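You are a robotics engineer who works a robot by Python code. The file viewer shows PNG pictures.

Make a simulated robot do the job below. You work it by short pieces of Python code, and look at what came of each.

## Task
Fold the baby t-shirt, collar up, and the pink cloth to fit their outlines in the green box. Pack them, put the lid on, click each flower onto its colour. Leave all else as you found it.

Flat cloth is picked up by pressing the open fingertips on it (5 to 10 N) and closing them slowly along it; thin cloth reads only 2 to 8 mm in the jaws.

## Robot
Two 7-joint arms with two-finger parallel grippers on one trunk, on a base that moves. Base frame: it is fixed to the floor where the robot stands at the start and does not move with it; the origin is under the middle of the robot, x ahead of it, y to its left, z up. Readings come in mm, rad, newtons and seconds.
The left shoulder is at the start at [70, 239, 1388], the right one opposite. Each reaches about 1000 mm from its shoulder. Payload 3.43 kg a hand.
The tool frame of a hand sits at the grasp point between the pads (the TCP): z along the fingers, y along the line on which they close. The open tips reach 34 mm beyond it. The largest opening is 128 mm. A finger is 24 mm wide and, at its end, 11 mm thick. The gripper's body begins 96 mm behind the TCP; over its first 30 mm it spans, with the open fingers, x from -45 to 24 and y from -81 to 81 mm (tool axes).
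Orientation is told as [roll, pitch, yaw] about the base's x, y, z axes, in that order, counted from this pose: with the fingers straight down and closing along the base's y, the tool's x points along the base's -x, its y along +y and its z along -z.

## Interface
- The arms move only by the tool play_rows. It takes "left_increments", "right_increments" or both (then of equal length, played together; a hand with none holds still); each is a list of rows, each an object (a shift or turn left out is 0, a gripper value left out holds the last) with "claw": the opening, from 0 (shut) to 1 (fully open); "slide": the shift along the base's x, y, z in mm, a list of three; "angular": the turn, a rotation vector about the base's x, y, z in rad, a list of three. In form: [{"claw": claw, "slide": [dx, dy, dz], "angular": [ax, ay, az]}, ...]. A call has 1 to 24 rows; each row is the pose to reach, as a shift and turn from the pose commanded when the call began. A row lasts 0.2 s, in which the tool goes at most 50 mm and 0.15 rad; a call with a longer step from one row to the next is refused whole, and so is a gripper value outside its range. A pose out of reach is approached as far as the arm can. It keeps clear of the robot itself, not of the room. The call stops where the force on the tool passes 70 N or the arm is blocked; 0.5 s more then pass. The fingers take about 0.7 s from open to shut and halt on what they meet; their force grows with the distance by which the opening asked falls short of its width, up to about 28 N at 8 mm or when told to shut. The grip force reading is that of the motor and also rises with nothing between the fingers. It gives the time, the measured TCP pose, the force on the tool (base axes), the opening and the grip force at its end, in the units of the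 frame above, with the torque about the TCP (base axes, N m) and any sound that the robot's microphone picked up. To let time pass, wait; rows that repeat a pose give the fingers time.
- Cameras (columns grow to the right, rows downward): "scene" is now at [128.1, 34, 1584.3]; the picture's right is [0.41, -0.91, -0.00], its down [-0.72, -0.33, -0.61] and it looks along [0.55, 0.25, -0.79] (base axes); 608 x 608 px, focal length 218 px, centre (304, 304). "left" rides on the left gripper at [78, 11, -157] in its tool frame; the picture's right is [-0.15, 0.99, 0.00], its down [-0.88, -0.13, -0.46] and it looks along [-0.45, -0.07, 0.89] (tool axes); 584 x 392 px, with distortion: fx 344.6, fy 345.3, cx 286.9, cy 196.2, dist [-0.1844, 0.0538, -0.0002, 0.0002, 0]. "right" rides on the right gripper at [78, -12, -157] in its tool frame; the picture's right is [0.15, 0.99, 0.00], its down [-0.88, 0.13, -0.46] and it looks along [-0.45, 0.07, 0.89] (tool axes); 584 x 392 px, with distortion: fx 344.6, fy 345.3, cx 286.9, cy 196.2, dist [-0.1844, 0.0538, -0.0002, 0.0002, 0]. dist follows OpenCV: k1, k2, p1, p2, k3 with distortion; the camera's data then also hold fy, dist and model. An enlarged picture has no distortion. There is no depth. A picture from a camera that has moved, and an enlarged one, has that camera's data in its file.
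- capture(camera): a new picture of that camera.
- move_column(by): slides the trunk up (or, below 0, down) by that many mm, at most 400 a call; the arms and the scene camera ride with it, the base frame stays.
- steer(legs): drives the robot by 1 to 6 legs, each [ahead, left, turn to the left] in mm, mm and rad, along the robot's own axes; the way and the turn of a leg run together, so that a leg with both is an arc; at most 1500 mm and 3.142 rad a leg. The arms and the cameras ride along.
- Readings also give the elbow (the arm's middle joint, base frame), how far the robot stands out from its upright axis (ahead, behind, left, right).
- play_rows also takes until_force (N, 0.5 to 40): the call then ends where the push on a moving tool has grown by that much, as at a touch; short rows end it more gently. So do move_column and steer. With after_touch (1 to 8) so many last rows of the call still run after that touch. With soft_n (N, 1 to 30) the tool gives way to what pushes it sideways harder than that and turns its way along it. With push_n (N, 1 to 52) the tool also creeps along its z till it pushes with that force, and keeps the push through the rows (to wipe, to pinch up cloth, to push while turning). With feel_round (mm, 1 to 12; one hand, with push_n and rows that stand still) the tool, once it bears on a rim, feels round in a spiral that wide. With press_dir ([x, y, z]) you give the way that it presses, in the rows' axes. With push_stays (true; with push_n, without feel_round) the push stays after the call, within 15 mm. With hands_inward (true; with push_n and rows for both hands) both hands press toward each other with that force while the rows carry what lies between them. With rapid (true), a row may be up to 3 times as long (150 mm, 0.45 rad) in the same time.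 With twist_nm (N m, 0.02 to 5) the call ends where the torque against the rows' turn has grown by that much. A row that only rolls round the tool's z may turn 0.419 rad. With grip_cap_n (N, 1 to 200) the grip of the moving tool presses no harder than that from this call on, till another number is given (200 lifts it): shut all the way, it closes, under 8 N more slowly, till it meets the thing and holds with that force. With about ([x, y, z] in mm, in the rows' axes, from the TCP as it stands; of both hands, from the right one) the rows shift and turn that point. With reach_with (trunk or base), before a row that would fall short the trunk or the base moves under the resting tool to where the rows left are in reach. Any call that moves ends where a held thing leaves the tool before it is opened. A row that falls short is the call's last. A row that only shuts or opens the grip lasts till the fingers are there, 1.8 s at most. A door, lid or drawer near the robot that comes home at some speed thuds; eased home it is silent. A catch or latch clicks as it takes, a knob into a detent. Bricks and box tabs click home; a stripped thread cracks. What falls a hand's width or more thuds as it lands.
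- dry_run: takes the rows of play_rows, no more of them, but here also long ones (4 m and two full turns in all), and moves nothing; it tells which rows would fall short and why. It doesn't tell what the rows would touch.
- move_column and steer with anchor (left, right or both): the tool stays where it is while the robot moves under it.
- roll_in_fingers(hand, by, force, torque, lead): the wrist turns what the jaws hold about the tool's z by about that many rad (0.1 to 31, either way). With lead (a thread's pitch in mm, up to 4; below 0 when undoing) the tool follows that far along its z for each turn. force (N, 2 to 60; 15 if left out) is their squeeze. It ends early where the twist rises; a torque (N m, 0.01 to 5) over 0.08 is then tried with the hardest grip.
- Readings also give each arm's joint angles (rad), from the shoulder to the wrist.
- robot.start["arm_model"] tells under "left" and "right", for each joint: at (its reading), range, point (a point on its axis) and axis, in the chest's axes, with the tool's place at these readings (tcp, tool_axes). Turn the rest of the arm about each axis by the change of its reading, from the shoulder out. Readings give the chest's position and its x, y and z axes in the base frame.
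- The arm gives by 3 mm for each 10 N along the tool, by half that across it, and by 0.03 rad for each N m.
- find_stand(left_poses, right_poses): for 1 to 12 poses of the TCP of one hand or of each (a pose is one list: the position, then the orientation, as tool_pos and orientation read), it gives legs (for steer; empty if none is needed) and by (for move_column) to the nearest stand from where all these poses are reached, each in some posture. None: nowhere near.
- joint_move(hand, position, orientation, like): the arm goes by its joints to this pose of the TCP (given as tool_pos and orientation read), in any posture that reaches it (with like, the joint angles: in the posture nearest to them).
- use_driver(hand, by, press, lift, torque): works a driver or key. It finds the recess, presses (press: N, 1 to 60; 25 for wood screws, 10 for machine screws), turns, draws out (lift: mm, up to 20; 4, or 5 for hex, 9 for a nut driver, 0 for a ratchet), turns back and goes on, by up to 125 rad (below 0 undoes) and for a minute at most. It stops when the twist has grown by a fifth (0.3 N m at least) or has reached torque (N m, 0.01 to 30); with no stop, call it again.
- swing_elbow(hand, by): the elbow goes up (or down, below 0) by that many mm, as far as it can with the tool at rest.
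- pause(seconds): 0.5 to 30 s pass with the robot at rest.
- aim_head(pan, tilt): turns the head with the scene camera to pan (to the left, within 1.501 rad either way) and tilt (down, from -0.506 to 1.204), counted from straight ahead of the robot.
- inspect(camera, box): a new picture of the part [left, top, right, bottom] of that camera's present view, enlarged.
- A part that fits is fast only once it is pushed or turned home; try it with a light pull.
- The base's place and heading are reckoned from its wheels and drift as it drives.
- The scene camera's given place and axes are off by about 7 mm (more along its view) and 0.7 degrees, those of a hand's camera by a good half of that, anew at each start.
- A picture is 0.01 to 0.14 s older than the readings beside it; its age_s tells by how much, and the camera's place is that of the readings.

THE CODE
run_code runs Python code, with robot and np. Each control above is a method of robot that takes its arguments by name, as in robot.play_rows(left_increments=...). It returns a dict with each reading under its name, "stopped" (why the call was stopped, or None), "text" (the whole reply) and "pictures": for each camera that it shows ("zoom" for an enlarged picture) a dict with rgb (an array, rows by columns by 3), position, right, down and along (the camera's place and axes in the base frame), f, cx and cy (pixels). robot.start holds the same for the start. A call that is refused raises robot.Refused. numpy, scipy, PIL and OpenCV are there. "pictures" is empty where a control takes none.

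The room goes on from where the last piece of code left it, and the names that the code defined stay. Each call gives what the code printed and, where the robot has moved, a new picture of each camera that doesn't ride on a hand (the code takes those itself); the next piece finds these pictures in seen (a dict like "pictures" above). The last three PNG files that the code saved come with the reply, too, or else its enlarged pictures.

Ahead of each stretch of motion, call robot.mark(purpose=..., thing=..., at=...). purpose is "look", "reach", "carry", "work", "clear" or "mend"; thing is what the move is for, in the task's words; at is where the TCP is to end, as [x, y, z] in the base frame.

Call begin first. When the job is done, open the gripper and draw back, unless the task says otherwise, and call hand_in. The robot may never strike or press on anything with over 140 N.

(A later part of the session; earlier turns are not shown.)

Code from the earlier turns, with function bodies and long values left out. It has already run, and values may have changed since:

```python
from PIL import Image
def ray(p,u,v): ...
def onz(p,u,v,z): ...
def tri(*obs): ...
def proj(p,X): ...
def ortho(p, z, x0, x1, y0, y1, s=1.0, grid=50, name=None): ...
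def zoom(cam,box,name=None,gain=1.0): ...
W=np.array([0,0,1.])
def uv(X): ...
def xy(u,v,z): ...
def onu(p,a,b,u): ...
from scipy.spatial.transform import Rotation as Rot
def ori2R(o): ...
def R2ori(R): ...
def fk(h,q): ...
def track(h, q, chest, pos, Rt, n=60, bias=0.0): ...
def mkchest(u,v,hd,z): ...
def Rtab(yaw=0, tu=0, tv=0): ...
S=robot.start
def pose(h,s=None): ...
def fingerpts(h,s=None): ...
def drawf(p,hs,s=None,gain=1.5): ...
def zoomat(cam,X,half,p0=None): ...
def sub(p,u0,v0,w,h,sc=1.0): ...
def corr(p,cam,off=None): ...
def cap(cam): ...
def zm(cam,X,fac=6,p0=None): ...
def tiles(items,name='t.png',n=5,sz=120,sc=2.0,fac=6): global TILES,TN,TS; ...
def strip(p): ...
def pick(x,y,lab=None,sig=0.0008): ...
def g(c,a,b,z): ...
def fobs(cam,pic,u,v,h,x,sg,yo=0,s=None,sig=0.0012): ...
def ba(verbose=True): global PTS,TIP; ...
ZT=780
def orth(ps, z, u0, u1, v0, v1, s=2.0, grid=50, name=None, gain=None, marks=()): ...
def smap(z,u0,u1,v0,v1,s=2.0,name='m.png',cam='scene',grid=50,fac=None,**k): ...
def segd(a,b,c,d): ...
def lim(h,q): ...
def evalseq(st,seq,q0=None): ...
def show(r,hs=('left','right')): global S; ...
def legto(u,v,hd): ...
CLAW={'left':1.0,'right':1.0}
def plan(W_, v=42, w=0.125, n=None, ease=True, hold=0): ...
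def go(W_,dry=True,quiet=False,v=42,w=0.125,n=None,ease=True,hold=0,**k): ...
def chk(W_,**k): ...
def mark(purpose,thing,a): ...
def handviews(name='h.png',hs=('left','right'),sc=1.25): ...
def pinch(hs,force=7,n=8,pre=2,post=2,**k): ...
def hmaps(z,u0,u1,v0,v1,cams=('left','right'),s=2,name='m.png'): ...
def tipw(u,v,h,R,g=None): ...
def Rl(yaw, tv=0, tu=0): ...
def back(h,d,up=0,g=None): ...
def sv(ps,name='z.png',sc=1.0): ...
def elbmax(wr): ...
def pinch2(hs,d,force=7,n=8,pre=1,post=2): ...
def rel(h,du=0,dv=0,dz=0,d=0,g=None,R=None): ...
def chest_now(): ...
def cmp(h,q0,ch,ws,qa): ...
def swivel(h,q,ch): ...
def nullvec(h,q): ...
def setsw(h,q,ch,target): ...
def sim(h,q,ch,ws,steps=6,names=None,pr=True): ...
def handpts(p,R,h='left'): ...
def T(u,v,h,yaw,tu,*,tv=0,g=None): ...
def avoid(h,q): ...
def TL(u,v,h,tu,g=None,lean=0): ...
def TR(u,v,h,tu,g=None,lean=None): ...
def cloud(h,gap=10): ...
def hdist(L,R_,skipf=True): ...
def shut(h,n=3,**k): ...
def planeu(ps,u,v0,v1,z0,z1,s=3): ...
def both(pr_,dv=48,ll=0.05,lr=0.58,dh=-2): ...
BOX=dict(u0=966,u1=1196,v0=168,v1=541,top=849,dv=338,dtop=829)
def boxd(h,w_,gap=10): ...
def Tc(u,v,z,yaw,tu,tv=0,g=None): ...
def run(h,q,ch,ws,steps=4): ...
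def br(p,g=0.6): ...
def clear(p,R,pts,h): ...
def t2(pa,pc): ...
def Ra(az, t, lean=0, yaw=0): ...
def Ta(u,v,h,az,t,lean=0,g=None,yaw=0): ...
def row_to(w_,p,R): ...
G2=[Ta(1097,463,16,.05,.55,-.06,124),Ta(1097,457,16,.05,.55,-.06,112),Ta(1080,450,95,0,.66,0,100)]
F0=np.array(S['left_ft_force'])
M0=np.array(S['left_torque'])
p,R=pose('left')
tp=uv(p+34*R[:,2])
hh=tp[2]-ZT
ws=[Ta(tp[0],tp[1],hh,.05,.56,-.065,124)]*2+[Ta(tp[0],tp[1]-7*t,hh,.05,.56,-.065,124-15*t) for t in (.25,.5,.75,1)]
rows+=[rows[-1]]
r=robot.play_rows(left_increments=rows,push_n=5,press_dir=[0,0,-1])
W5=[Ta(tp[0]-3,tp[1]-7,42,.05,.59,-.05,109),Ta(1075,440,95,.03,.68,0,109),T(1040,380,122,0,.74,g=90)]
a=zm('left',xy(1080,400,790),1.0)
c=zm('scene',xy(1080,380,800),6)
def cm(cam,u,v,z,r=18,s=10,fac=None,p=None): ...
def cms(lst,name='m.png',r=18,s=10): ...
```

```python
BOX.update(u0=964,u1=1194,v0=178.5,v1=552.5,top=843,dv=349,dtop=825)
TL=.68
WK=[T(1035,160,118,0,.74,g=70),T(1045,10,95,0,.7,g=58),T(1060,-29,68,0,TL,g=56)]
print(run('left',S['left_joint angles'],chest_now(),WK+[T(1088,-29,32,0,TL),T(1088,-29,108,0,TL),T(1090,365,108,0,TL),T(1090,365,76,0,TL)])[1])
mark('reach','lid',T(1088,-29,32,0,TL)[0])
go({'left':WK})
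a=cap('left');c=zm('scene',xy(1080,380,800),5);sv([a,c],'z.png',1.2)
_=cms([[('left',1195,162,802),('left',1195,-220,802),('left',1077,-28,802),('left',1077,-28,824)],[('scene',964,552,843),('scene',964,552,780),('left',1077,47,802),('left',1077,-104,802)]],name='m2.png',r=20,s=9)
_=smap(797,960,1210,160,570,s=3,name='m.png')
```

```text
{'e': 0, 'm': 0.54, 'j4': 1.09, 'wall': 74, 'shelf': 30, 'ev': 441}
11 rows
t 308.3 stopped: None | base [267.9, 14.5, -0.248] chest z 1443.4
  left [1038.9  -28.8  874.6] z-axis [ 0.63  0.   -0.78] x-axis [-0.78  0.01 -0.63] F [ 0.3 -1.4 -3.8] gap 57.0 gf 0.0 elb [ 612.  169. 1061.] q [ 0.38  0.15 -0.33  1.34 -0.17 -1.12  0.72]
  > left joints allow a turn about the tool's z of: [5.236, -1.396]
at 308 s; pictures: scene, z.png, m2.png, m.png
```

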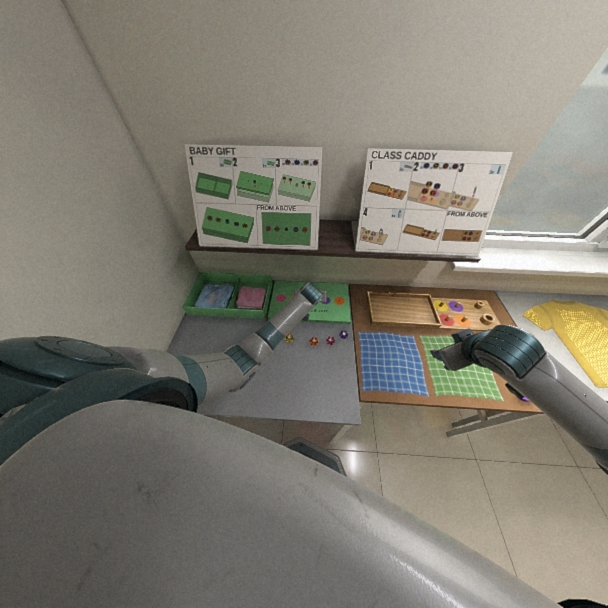

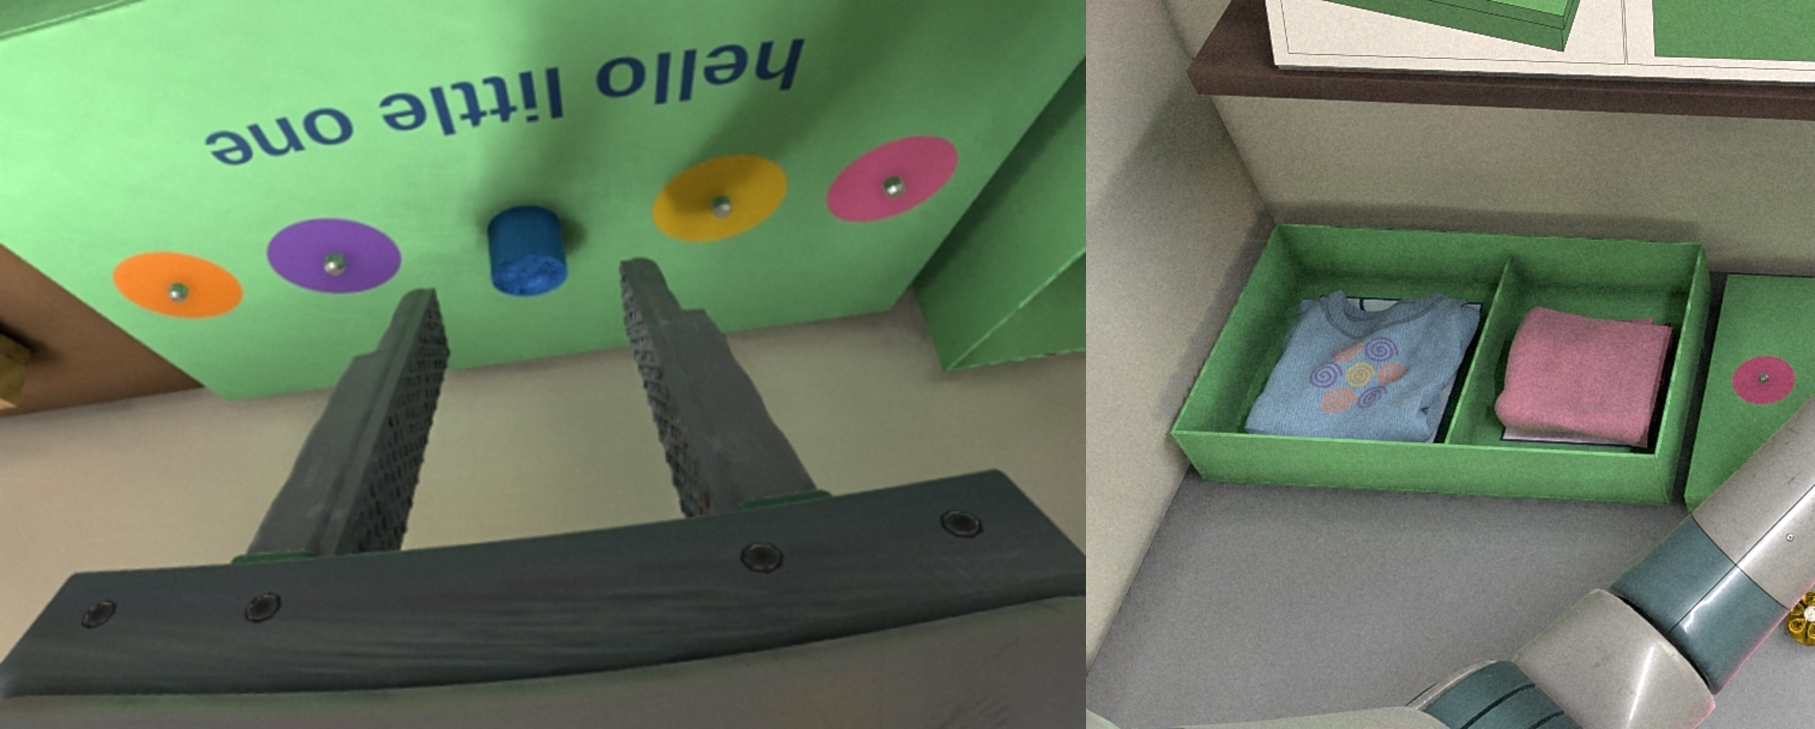

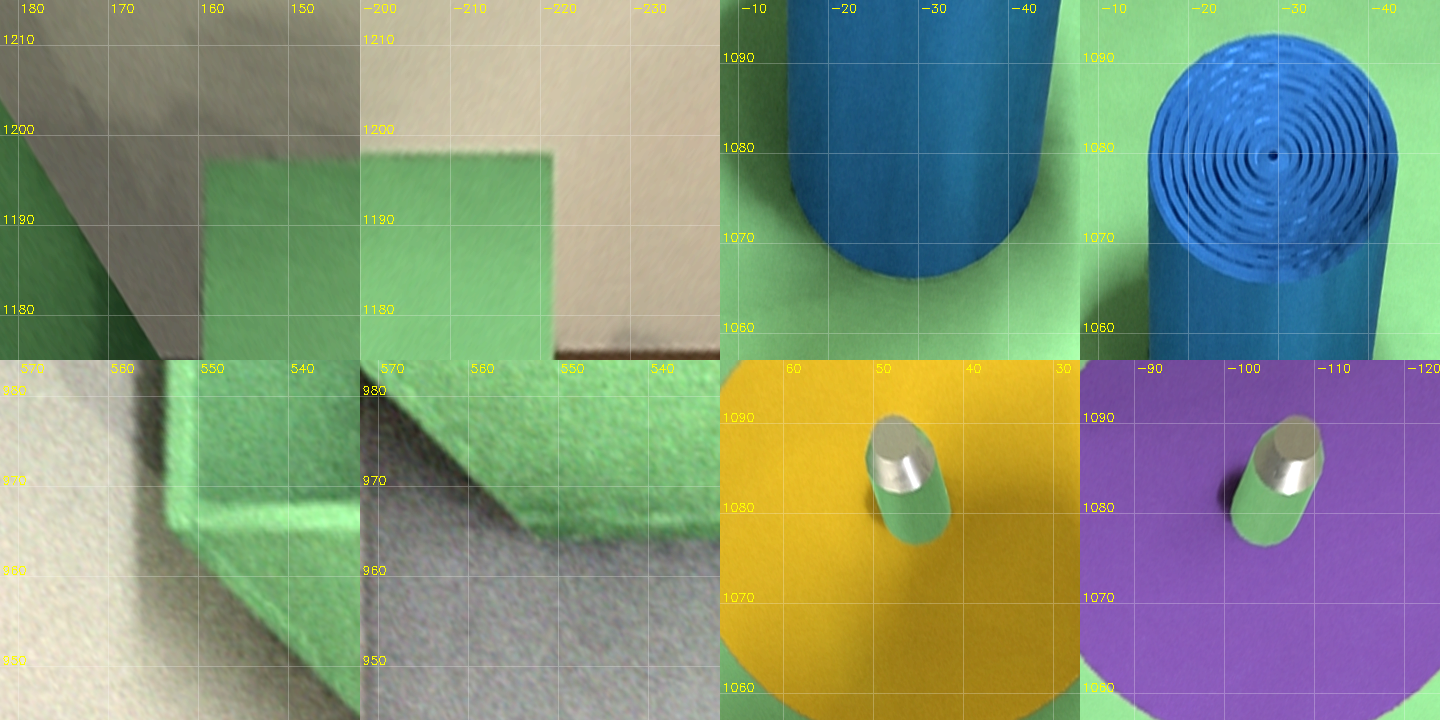

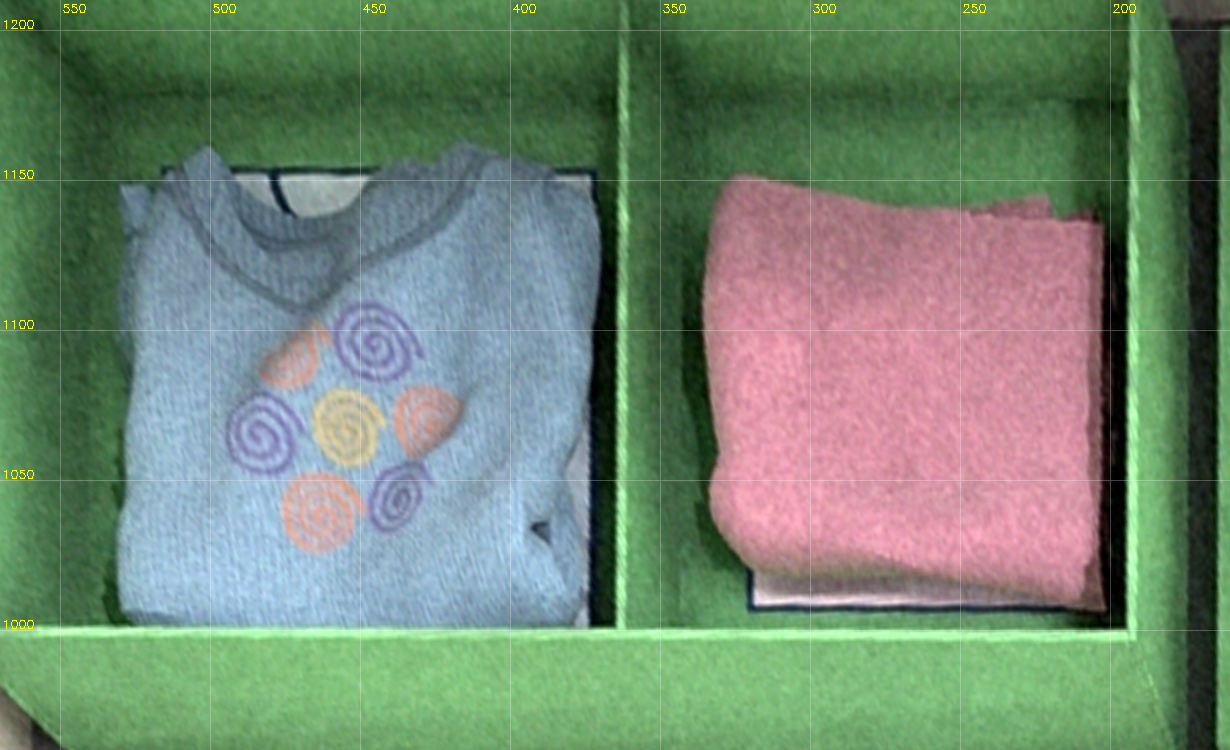

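```python
go({'left':[T(1078,-29.4,47,0,TL,g=52),T(1090.5,-29.4,32.5,0,TL,g=50)]},v=18,hold=1)
tp=uv(pose('left')[0]+34*pose('left')[1][:,2]);print(tp.round(1))
a0=zm('left',xy(1080,-29,812),2.5)
F0=np.array(S['left_ft_force']);M0=np.array(S['left_torque'])
r=robot.play_rows(left_increments=[{'claw':0.0}]);CLAW['left']=0.0;show(r,('left',))
print('dF',uv(np.array(S['left_ft_force'])-F0).round(1),'dM',uv(np.array(S['left_torque'])-M0).round(3))
a=zm('left',xy(1080,-29,812),2.5);sv([a0,a],'z.png',1.0)
_=cms([[('left',1195,162,802),('left',1195,-220,802),('left',1080,45,802),('left',1080,-104,802)],[('scene',1195,162,802),('scene',1195,-220,802),('scene',958,-220,802),('scene',958,162,802)]],name='m2.png',r=20,s=9)
```

```text
5 rows
t 309.5 stopped: None | base [267.9, 14.5, -0.248] chest z 1443.4
  left [1068.7  -29.   838.3] z-axis [ 0.63  0.   -0.78] x-axis [-0.78 -0.   -0.63] F [ 0.  -1.3 -2.9] gap 51.1 gf 0.1 elb [ 635.  151. 1075.] q [ 0.45  0.13 -0.32  1.11 -0.18 -0.97  0.74]
  > left joints allow a turn about the tool's z of: [5.236, -1.745]
[1090.1  -28.9  811.8]
t 310.2 stopped: None | base [267.9, 14.5, -0.248] chest z 1443.4
  left [1069.1  -29.1  838.5] z-axis [ 0.63  0.   -0.78] x-axis [-0.78 -0.   -0.63] F [ 0.1 -1.3 -2.5] gap 26.9 gf 28.1 elb [ 635.  150. 1075.] q [ 0.46  0.13 -0.32  1.11 -0.18 -0.97  0.74]
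  > left joints allow a turn about the tool's z of: [5.236, -1.745]
dF [ 0.1 -0.   0.4] dM [-0.15 -0.16 -0.08]
at 310 s; pictures: scene, z.png, m2.png
```

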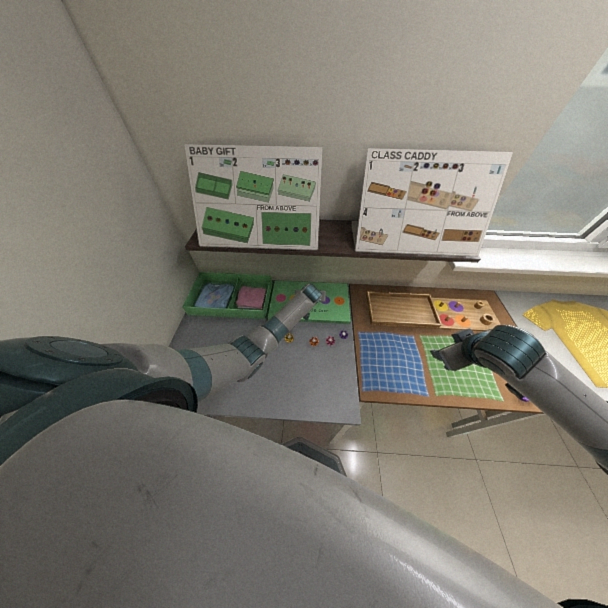

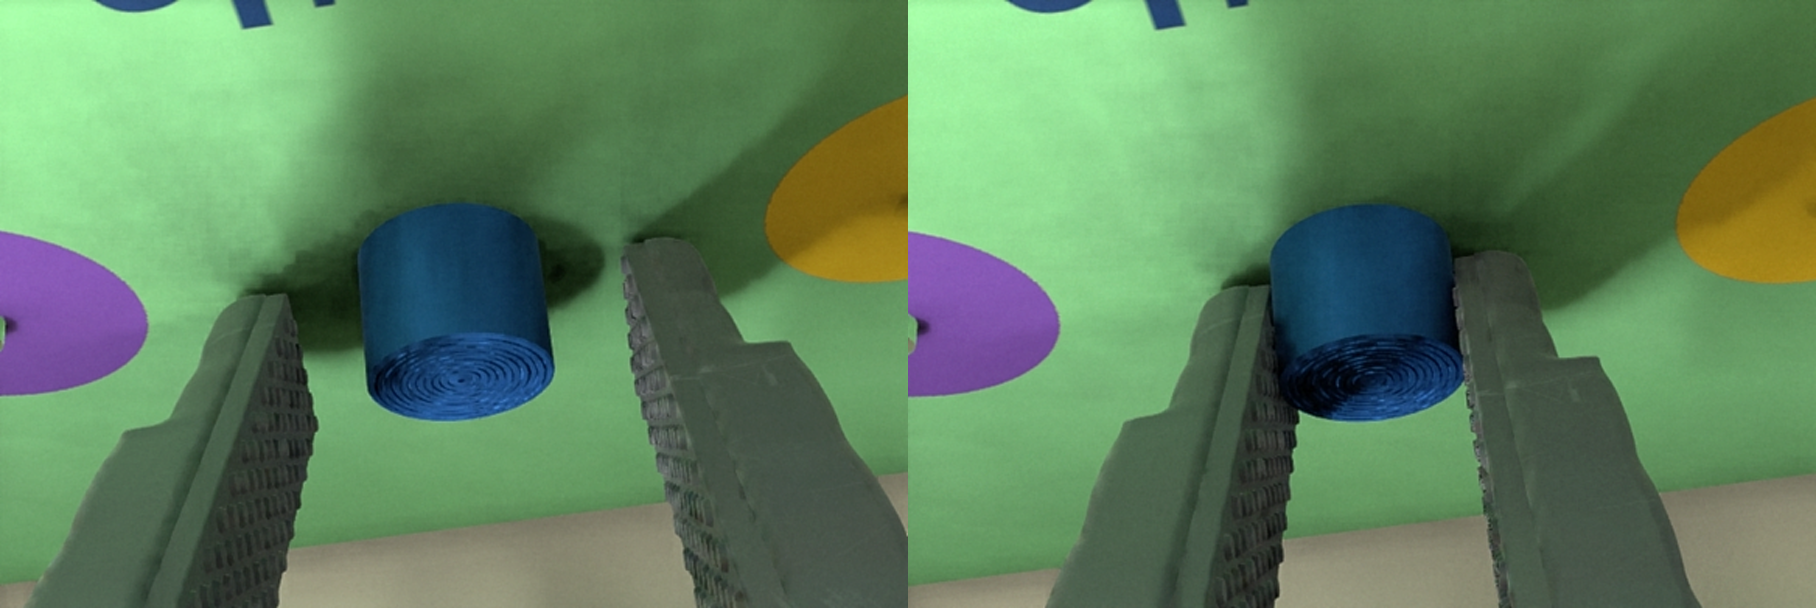

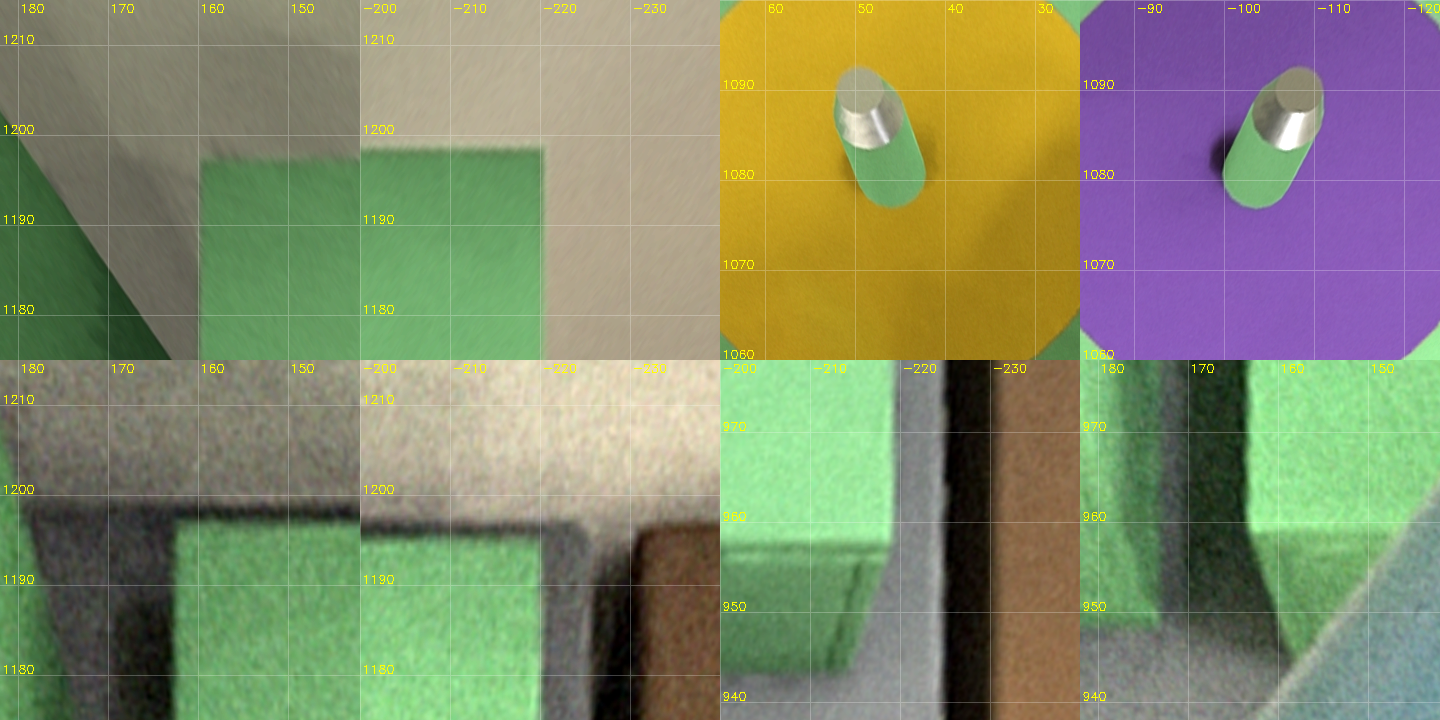

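```python
PL0,RL0=pose('left');PL0=uv(PL0);F0=np.array(S['left_ft_force']);M0=np.array(S['left_torque'])
mark('carry','lid',tuple(PL0+[1.8,393.7,44]))
go({'left':[(PL0+[0,-2,30],RL0,None),(PL0+[0,-2,80],RL0,None)]},v=26)
print('dF',uv(np.array(S['left_ft_force'])-F0).round(1),'dM',uv(np.array(S['left_torque'])-M0).round(3),uv(pose('left')[0])-PL0)
a=cap('left');c=zm('scene',xy(1080,100,850),3);sv([a,c],'z.png',1.2)
_=cms([[('left',1195,160,882),('left',1195,-222,882),('left',1080,43,882),('left',1080,-106,882)],[('scene',1195,160,882),('scene',1195,-222,882),('scene',958,-222,882),('scene',958,160,882)]],name='m2.png',r=20,s=9)
```

```text
5 rows
t 311.6 stopped: None | base [267.9, 14.5, -0.248] chest z 1443.1
  left [1068.6  -31.1  918.2] z-axis [ 0.62  0.   -0.78] x-axis [-0.78 -0.   -0.62] F [ 0.8 -1.2 -5.6] gap 26.9 gf 28.2 elb [ 641.  164. 1077.] q [ 0.46  0.17 -0.32  1.35 -0.13 -1.2   0.68]
  > left joints allow a turn about the tool's z of: [5.236, -1.571]
dF [ 0.6  0.1 -3.1] dM [0.15 0.22 0.05] [-0.55 -2.05 79.7 ]
at 312 s; pictures: scene, z.png, m2.png
```

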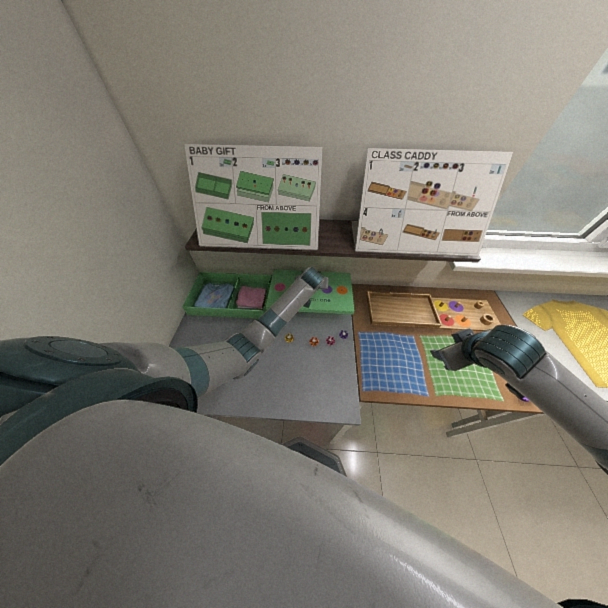

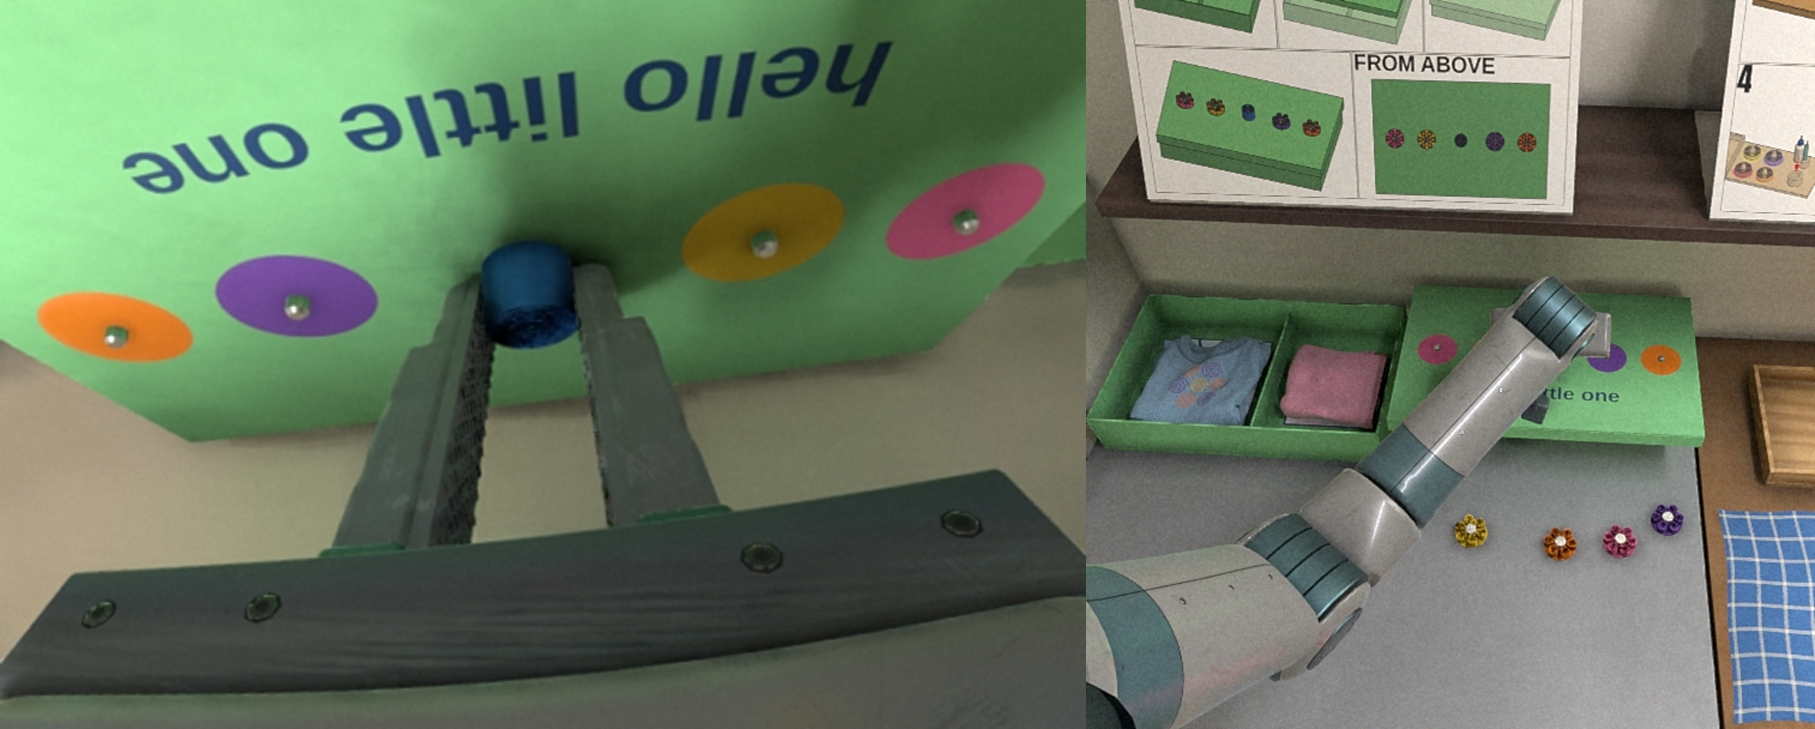

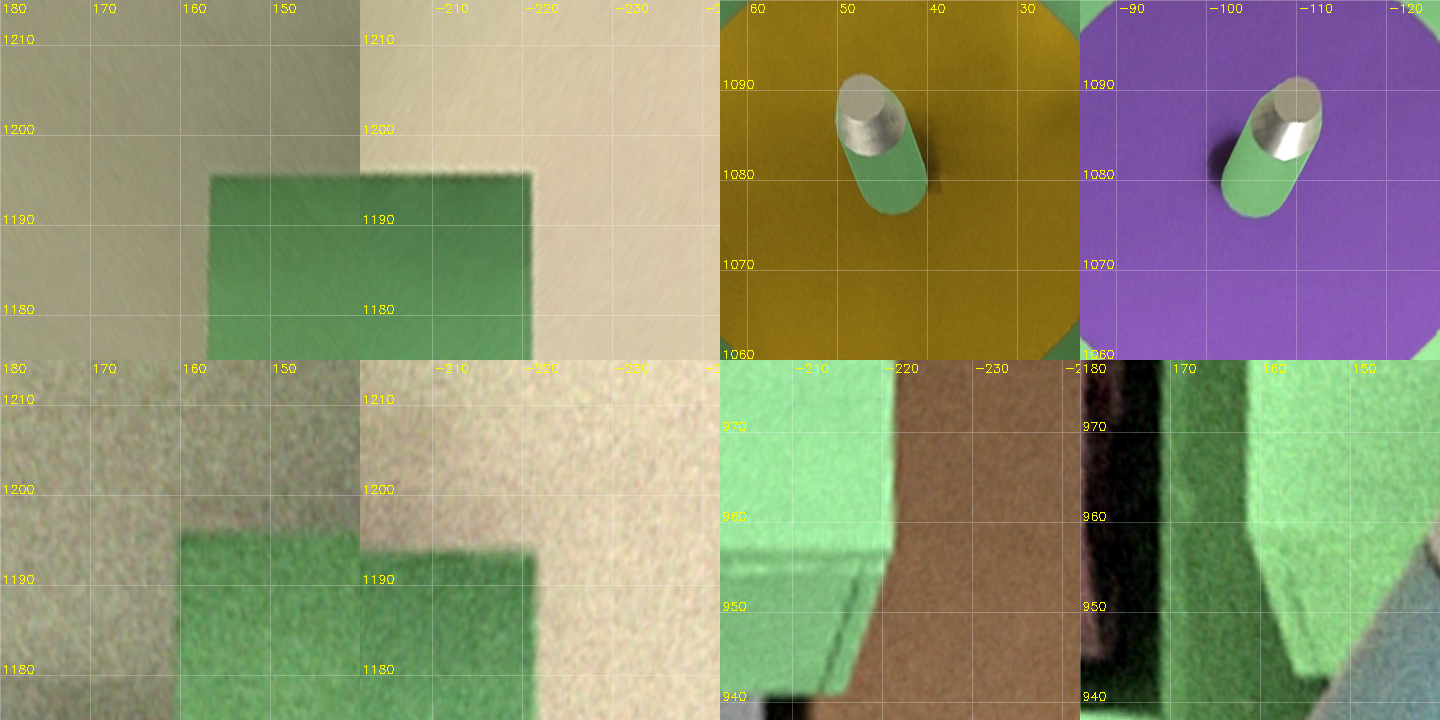

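```python
RL1=Rot.from_rotvec(W*-.001).as_matrix()@RL0
go({'left':[(PL0+[1,200,82],RL1,None),(PL0+[2,385,79],RL1,None),(PL0+[2,393.7,71],RL1,None)]},v=36,hold=1)
d=uv(pose('left')[0])-PL0;print(d.round(1),Rot.from_matrix(pose('left')[1]@RL0.T).as_rotvec().round(4))
z=802+d[2]
c=zm('scene',xy(1080,370,850),5);sv([c],'z.png',1.4)
_=cms([[('scene',1197,556,z),('scene',1197,175,z),('scene',960,175,z),('scene',960,556,z)],[('scene',960,175,z-22),('scene',960,556,z-22),('scene',964,179,780),('scene',964,552,780)]],name='m2.png',r=15,s=12)
```

```text
14 rows
t 315.5 stopped: None | base [267.9, 14.5, -0.248] chest z 1443.9
  left [1071.9  364.   910. ] z-axis [ 0.63  0.   -0.78] x-axis [-0.78 -0.   -0.63] F [ 0.3 -0.6 -5.1] gap 27.3 gf 28.1 elb [ 588.  422. 1130.] q [ 0.13  0.72 -0.01  1.36  0.52 -0.88  0.31]
  > left joints allow a turn about the tool's z of: [5.236, -5.061]
[  2.8 393.1  71.5] [-0. -0. -0.]
at 316 s; pictures: scene, z.png, m2.png
```

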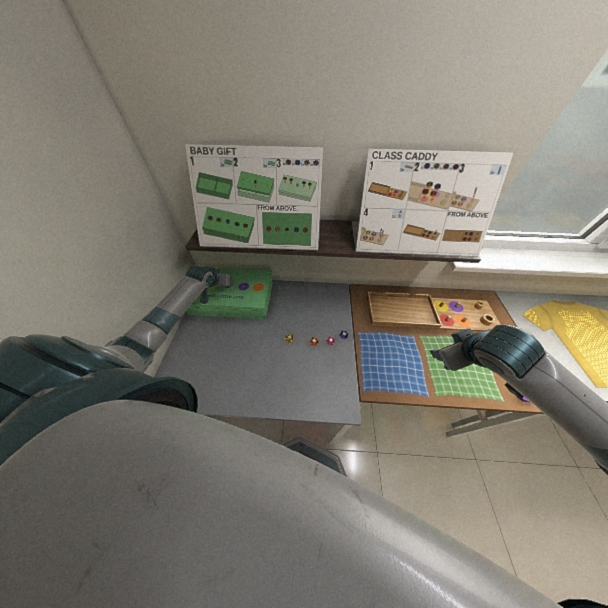

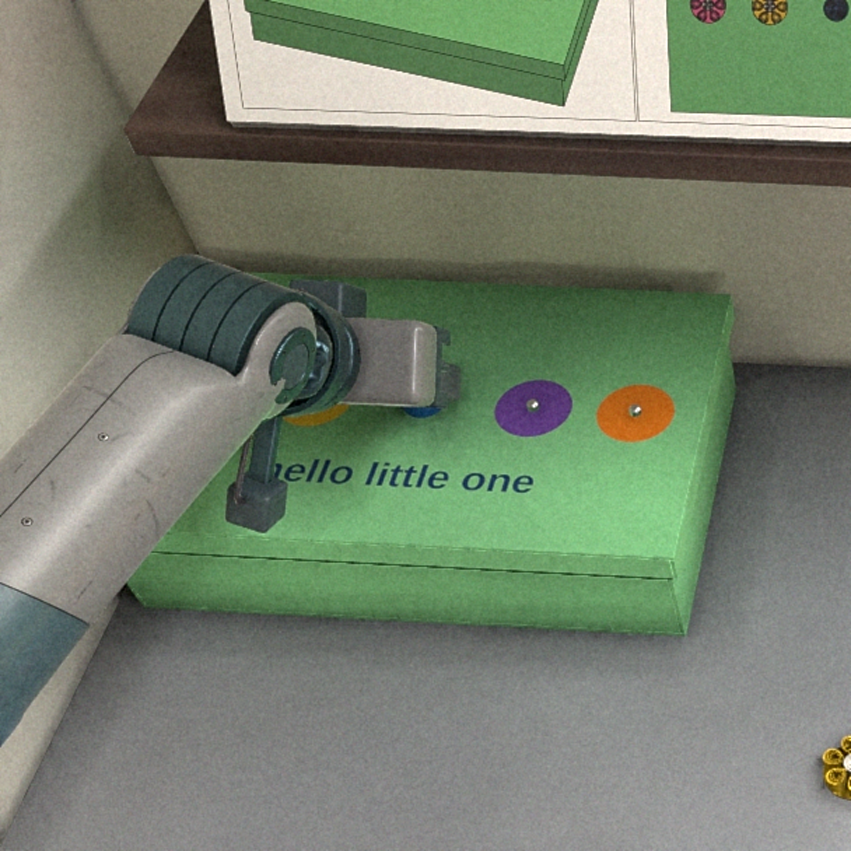

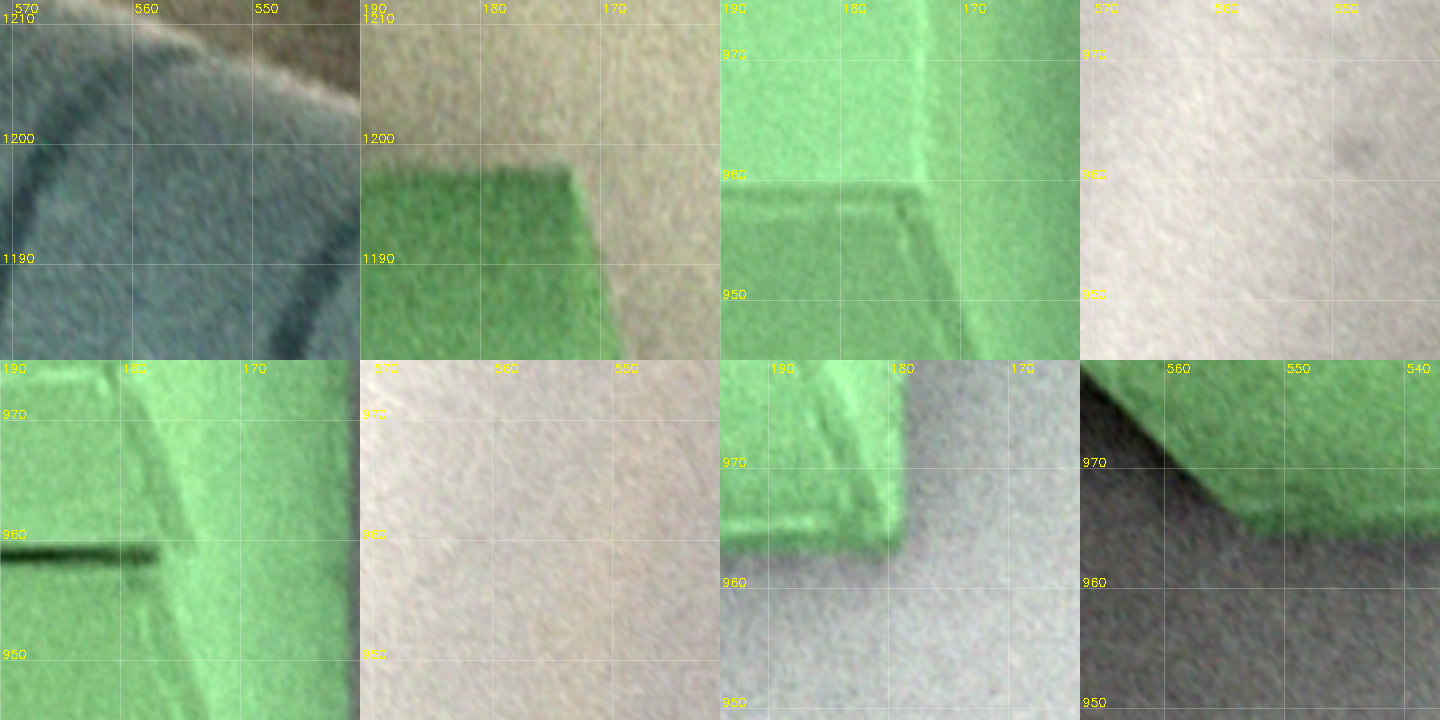

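```python
_=cms([[('scene',961,v_,z-22) for v_ in (210,330,440,510)],[('scene',1197,v_,z) for v_ in (210,300,380,520)]],name='m2.png',r=10,s=18)
```

```text
at 316 s; pictures: m2.png
```

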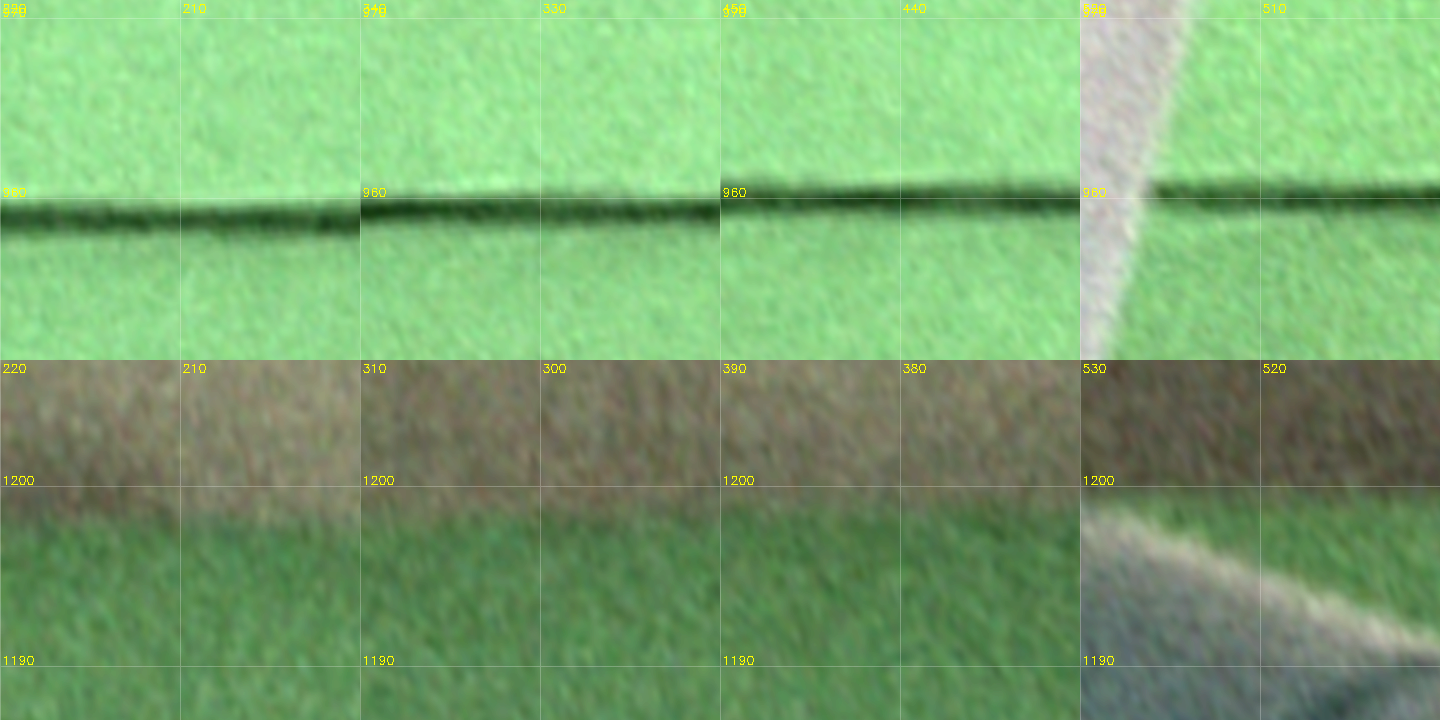

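```python
F1=np.array(S['left_ft_force']);M1=np.array(S['left_torque'])
go({'left':[rel('left',-.7,1.8,-4),rel('left',-.7,1.8,-32)]},n=9,ease=False,until_force=7)
d=uv(pose('left')[0])-PL0;print(d.round(1),'dF',uv(np.array(S['left_ft_force'])-F1).round(1),'dM',uv(np.array(S['left_torque'])-M1).round(3))
z=802+d[2]
c=zm('scene',xy(1080,370,850),5);sv([c,cap('left')],'z.png',1.2)
_=cms([[('scene',1197,175,z),('scene',960,175,z),('scene',961,500,z),('scene',1197,480,z)],[('scene',960,175,z-22),('scene',961,500,z-22),('scene',964,179,780),('scene',964,552,780)]],name='m2.png',r=15,s=12)
```

```text
9 rows
t 318.2 stopped: stopped in row 9 (left hand): the force on the tool changed by as much as was asked; the commanded pose now lies on the row's line, as far along as the tool got | base [267.9, 14.5, -0.248] chest z 1443.9
  left [1070.4  366.1  883.6] z-axis [ 0.63  0.   -0.78] x-axis [-0.78 -0.   -0.63] F [-0.1 -0.7 -3.3] gap 26.9 gf 28.6 elb [ 588.  414. 1123.] q [ 0.14  0.7  -0.02  1.29  0.52 -0.81  0.29]
  > left joints allow a turn about the tool's z of: [5.411, -5.061]
  > stopped in row 9 (left hand): the force on the tool changed by as much as was asked; the commanded pose now lies on the row's line, as far along as the tool got
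[  1.3 395.2  45.1] dF [-0.4 -0.1  1.8] dM [ 0.17 -0.13  0.2 ]
at 318 s; pictures: scene, z.png, m2.png
```

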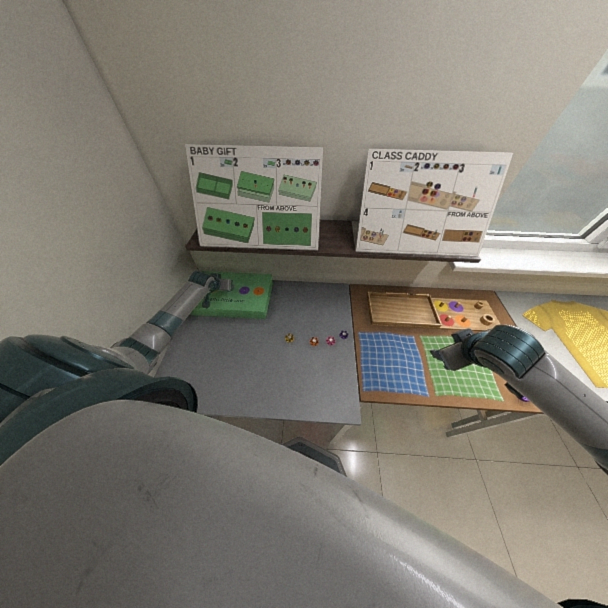

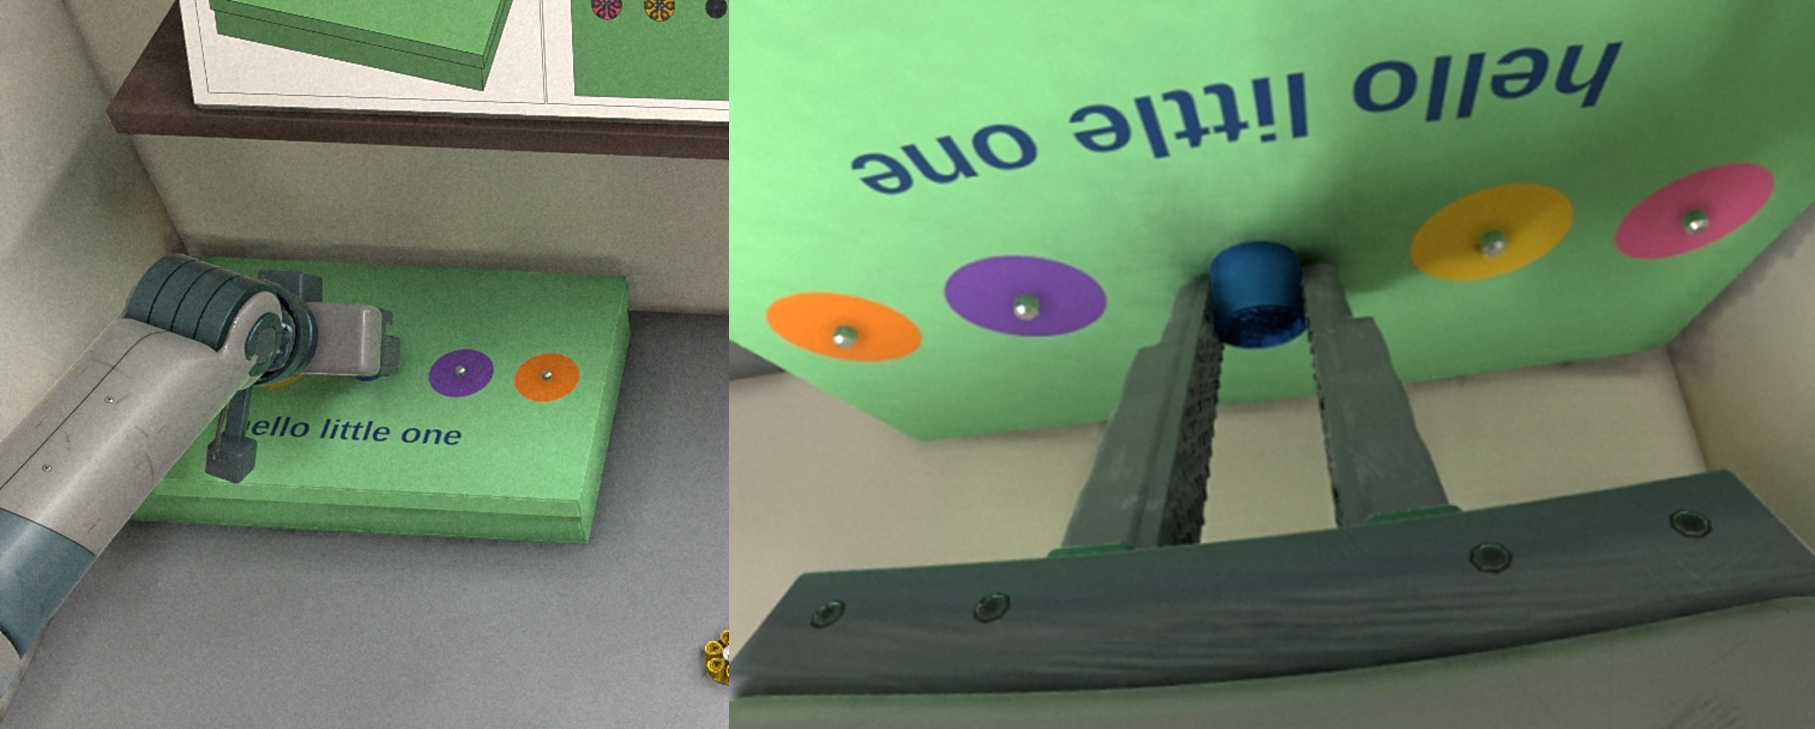

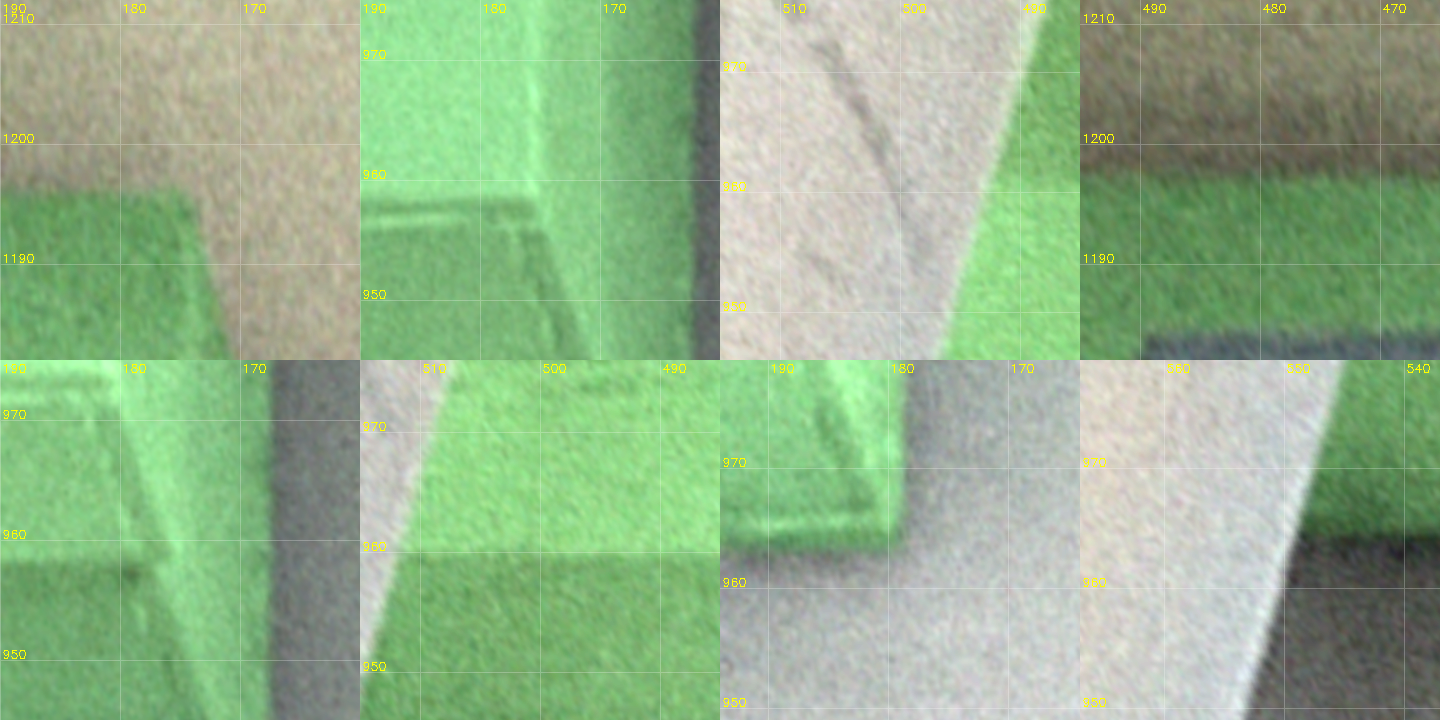

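```python
mark('work','lid',tuple(uv(pose('left')[0])))
r=robot.play_rows(left_increments=[{'slide':[0,0,0]}]*6,push_n=22,press_dir=[0,0,-1]);show(r,('left',))
d=uv(pose('left')[0])-PL0;print(d.round(1),'dF',uv(np.array(S['left_ft_force'])-F1).round(1),'dM',uv(np.array(S['left_torque'])-M1).round(3))
print(r['text'])
z=847.1
_=cms([[('scene',1197,175,z),('scene',960,175,z),('scene',961,480,z),('scene',1197,480,z)],[('scene',960,175,z-22),('scene',961,480,z-22),('scene',1079,218,z),('scene',1079,290,z)]],name='m2.png',r=15,s=12)
```

```text
t 319.6 stopped: None | base [267.8, 14.5, -0.248] chest z 1444.1
  left [1070.4  365.6  882.8] z-axis [ 0.64  0.   -0.77] x-axis [-0.77 -0.   -0.64] F [-5.6  0.2 19.5] gap 26.9 gf 28.0 elb [ 589.  410. 1123.] q [ 0.14  0.69 -0.02  1.27  0.52 -0.79  0.28]
  > left joints allow a turn about the tool's z of: [5.585, -5.061]
[  1.3 394.7  44.3] dF [-5.9  0.8 24.6] dM [-0.13  0.17 -0.14]
time: 319.6
left_tool_pos: [1019.9, 489.1, 882.8]
left_orientation: [0.002, -0.693, 0.12]
left_ft_force: [-5.6, -0.5, 19.5]
left_mean force: [-2.92, -0.36, 12.04]
left_torque: [-0.02, -0.11, -0.07]
left_finger_gap: 26.9
left_gripper_force: 28.0
left_joint angles: [0.145, 0.693, -0.024, 1.272, 0.518, -0.794, 0.276]
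left_elbow: [537.0, 477.0, 1123.0]
right_tool_pos: [731.5, -337.3, 1094.1]
right_orientation: [-0.405, -0.342, 0.595]
right_ft_force: [0.7, -0.6, 1.1]
right_mean force: [0.8, -0.65, 0.95]
right_torque: [0.13, 0.2, 0.04]
right_finger_gap: 59.8
right_gripper_force: 0.0
right_joint angles: [0.712, 0.778, -0.977, 2.304, 0.564, -1.723, 0.372]
right_elbow: [424.0, -561.0, 1211.0]
left joints allow a turn about the tool's z of: [5.585, -5.061]
trunk travel left (down, up): [-925.0, 15.0]
robot x, y, heading: [267.8, 14.5, -0.248]
stands out: [650.0, 300.0, 690.0, 610.0]
chest position: [265.5, 14.9, 1444.1]
chest axes: [[0.9691, -0.2465, -0.0002], [0.2465, 0.9691, 0.0016], [-0.0002, -0.0016, 1.0]]
head pan, tilt: [0.428, 0.915]
at 320 s; pictures: scene, m2.png
```

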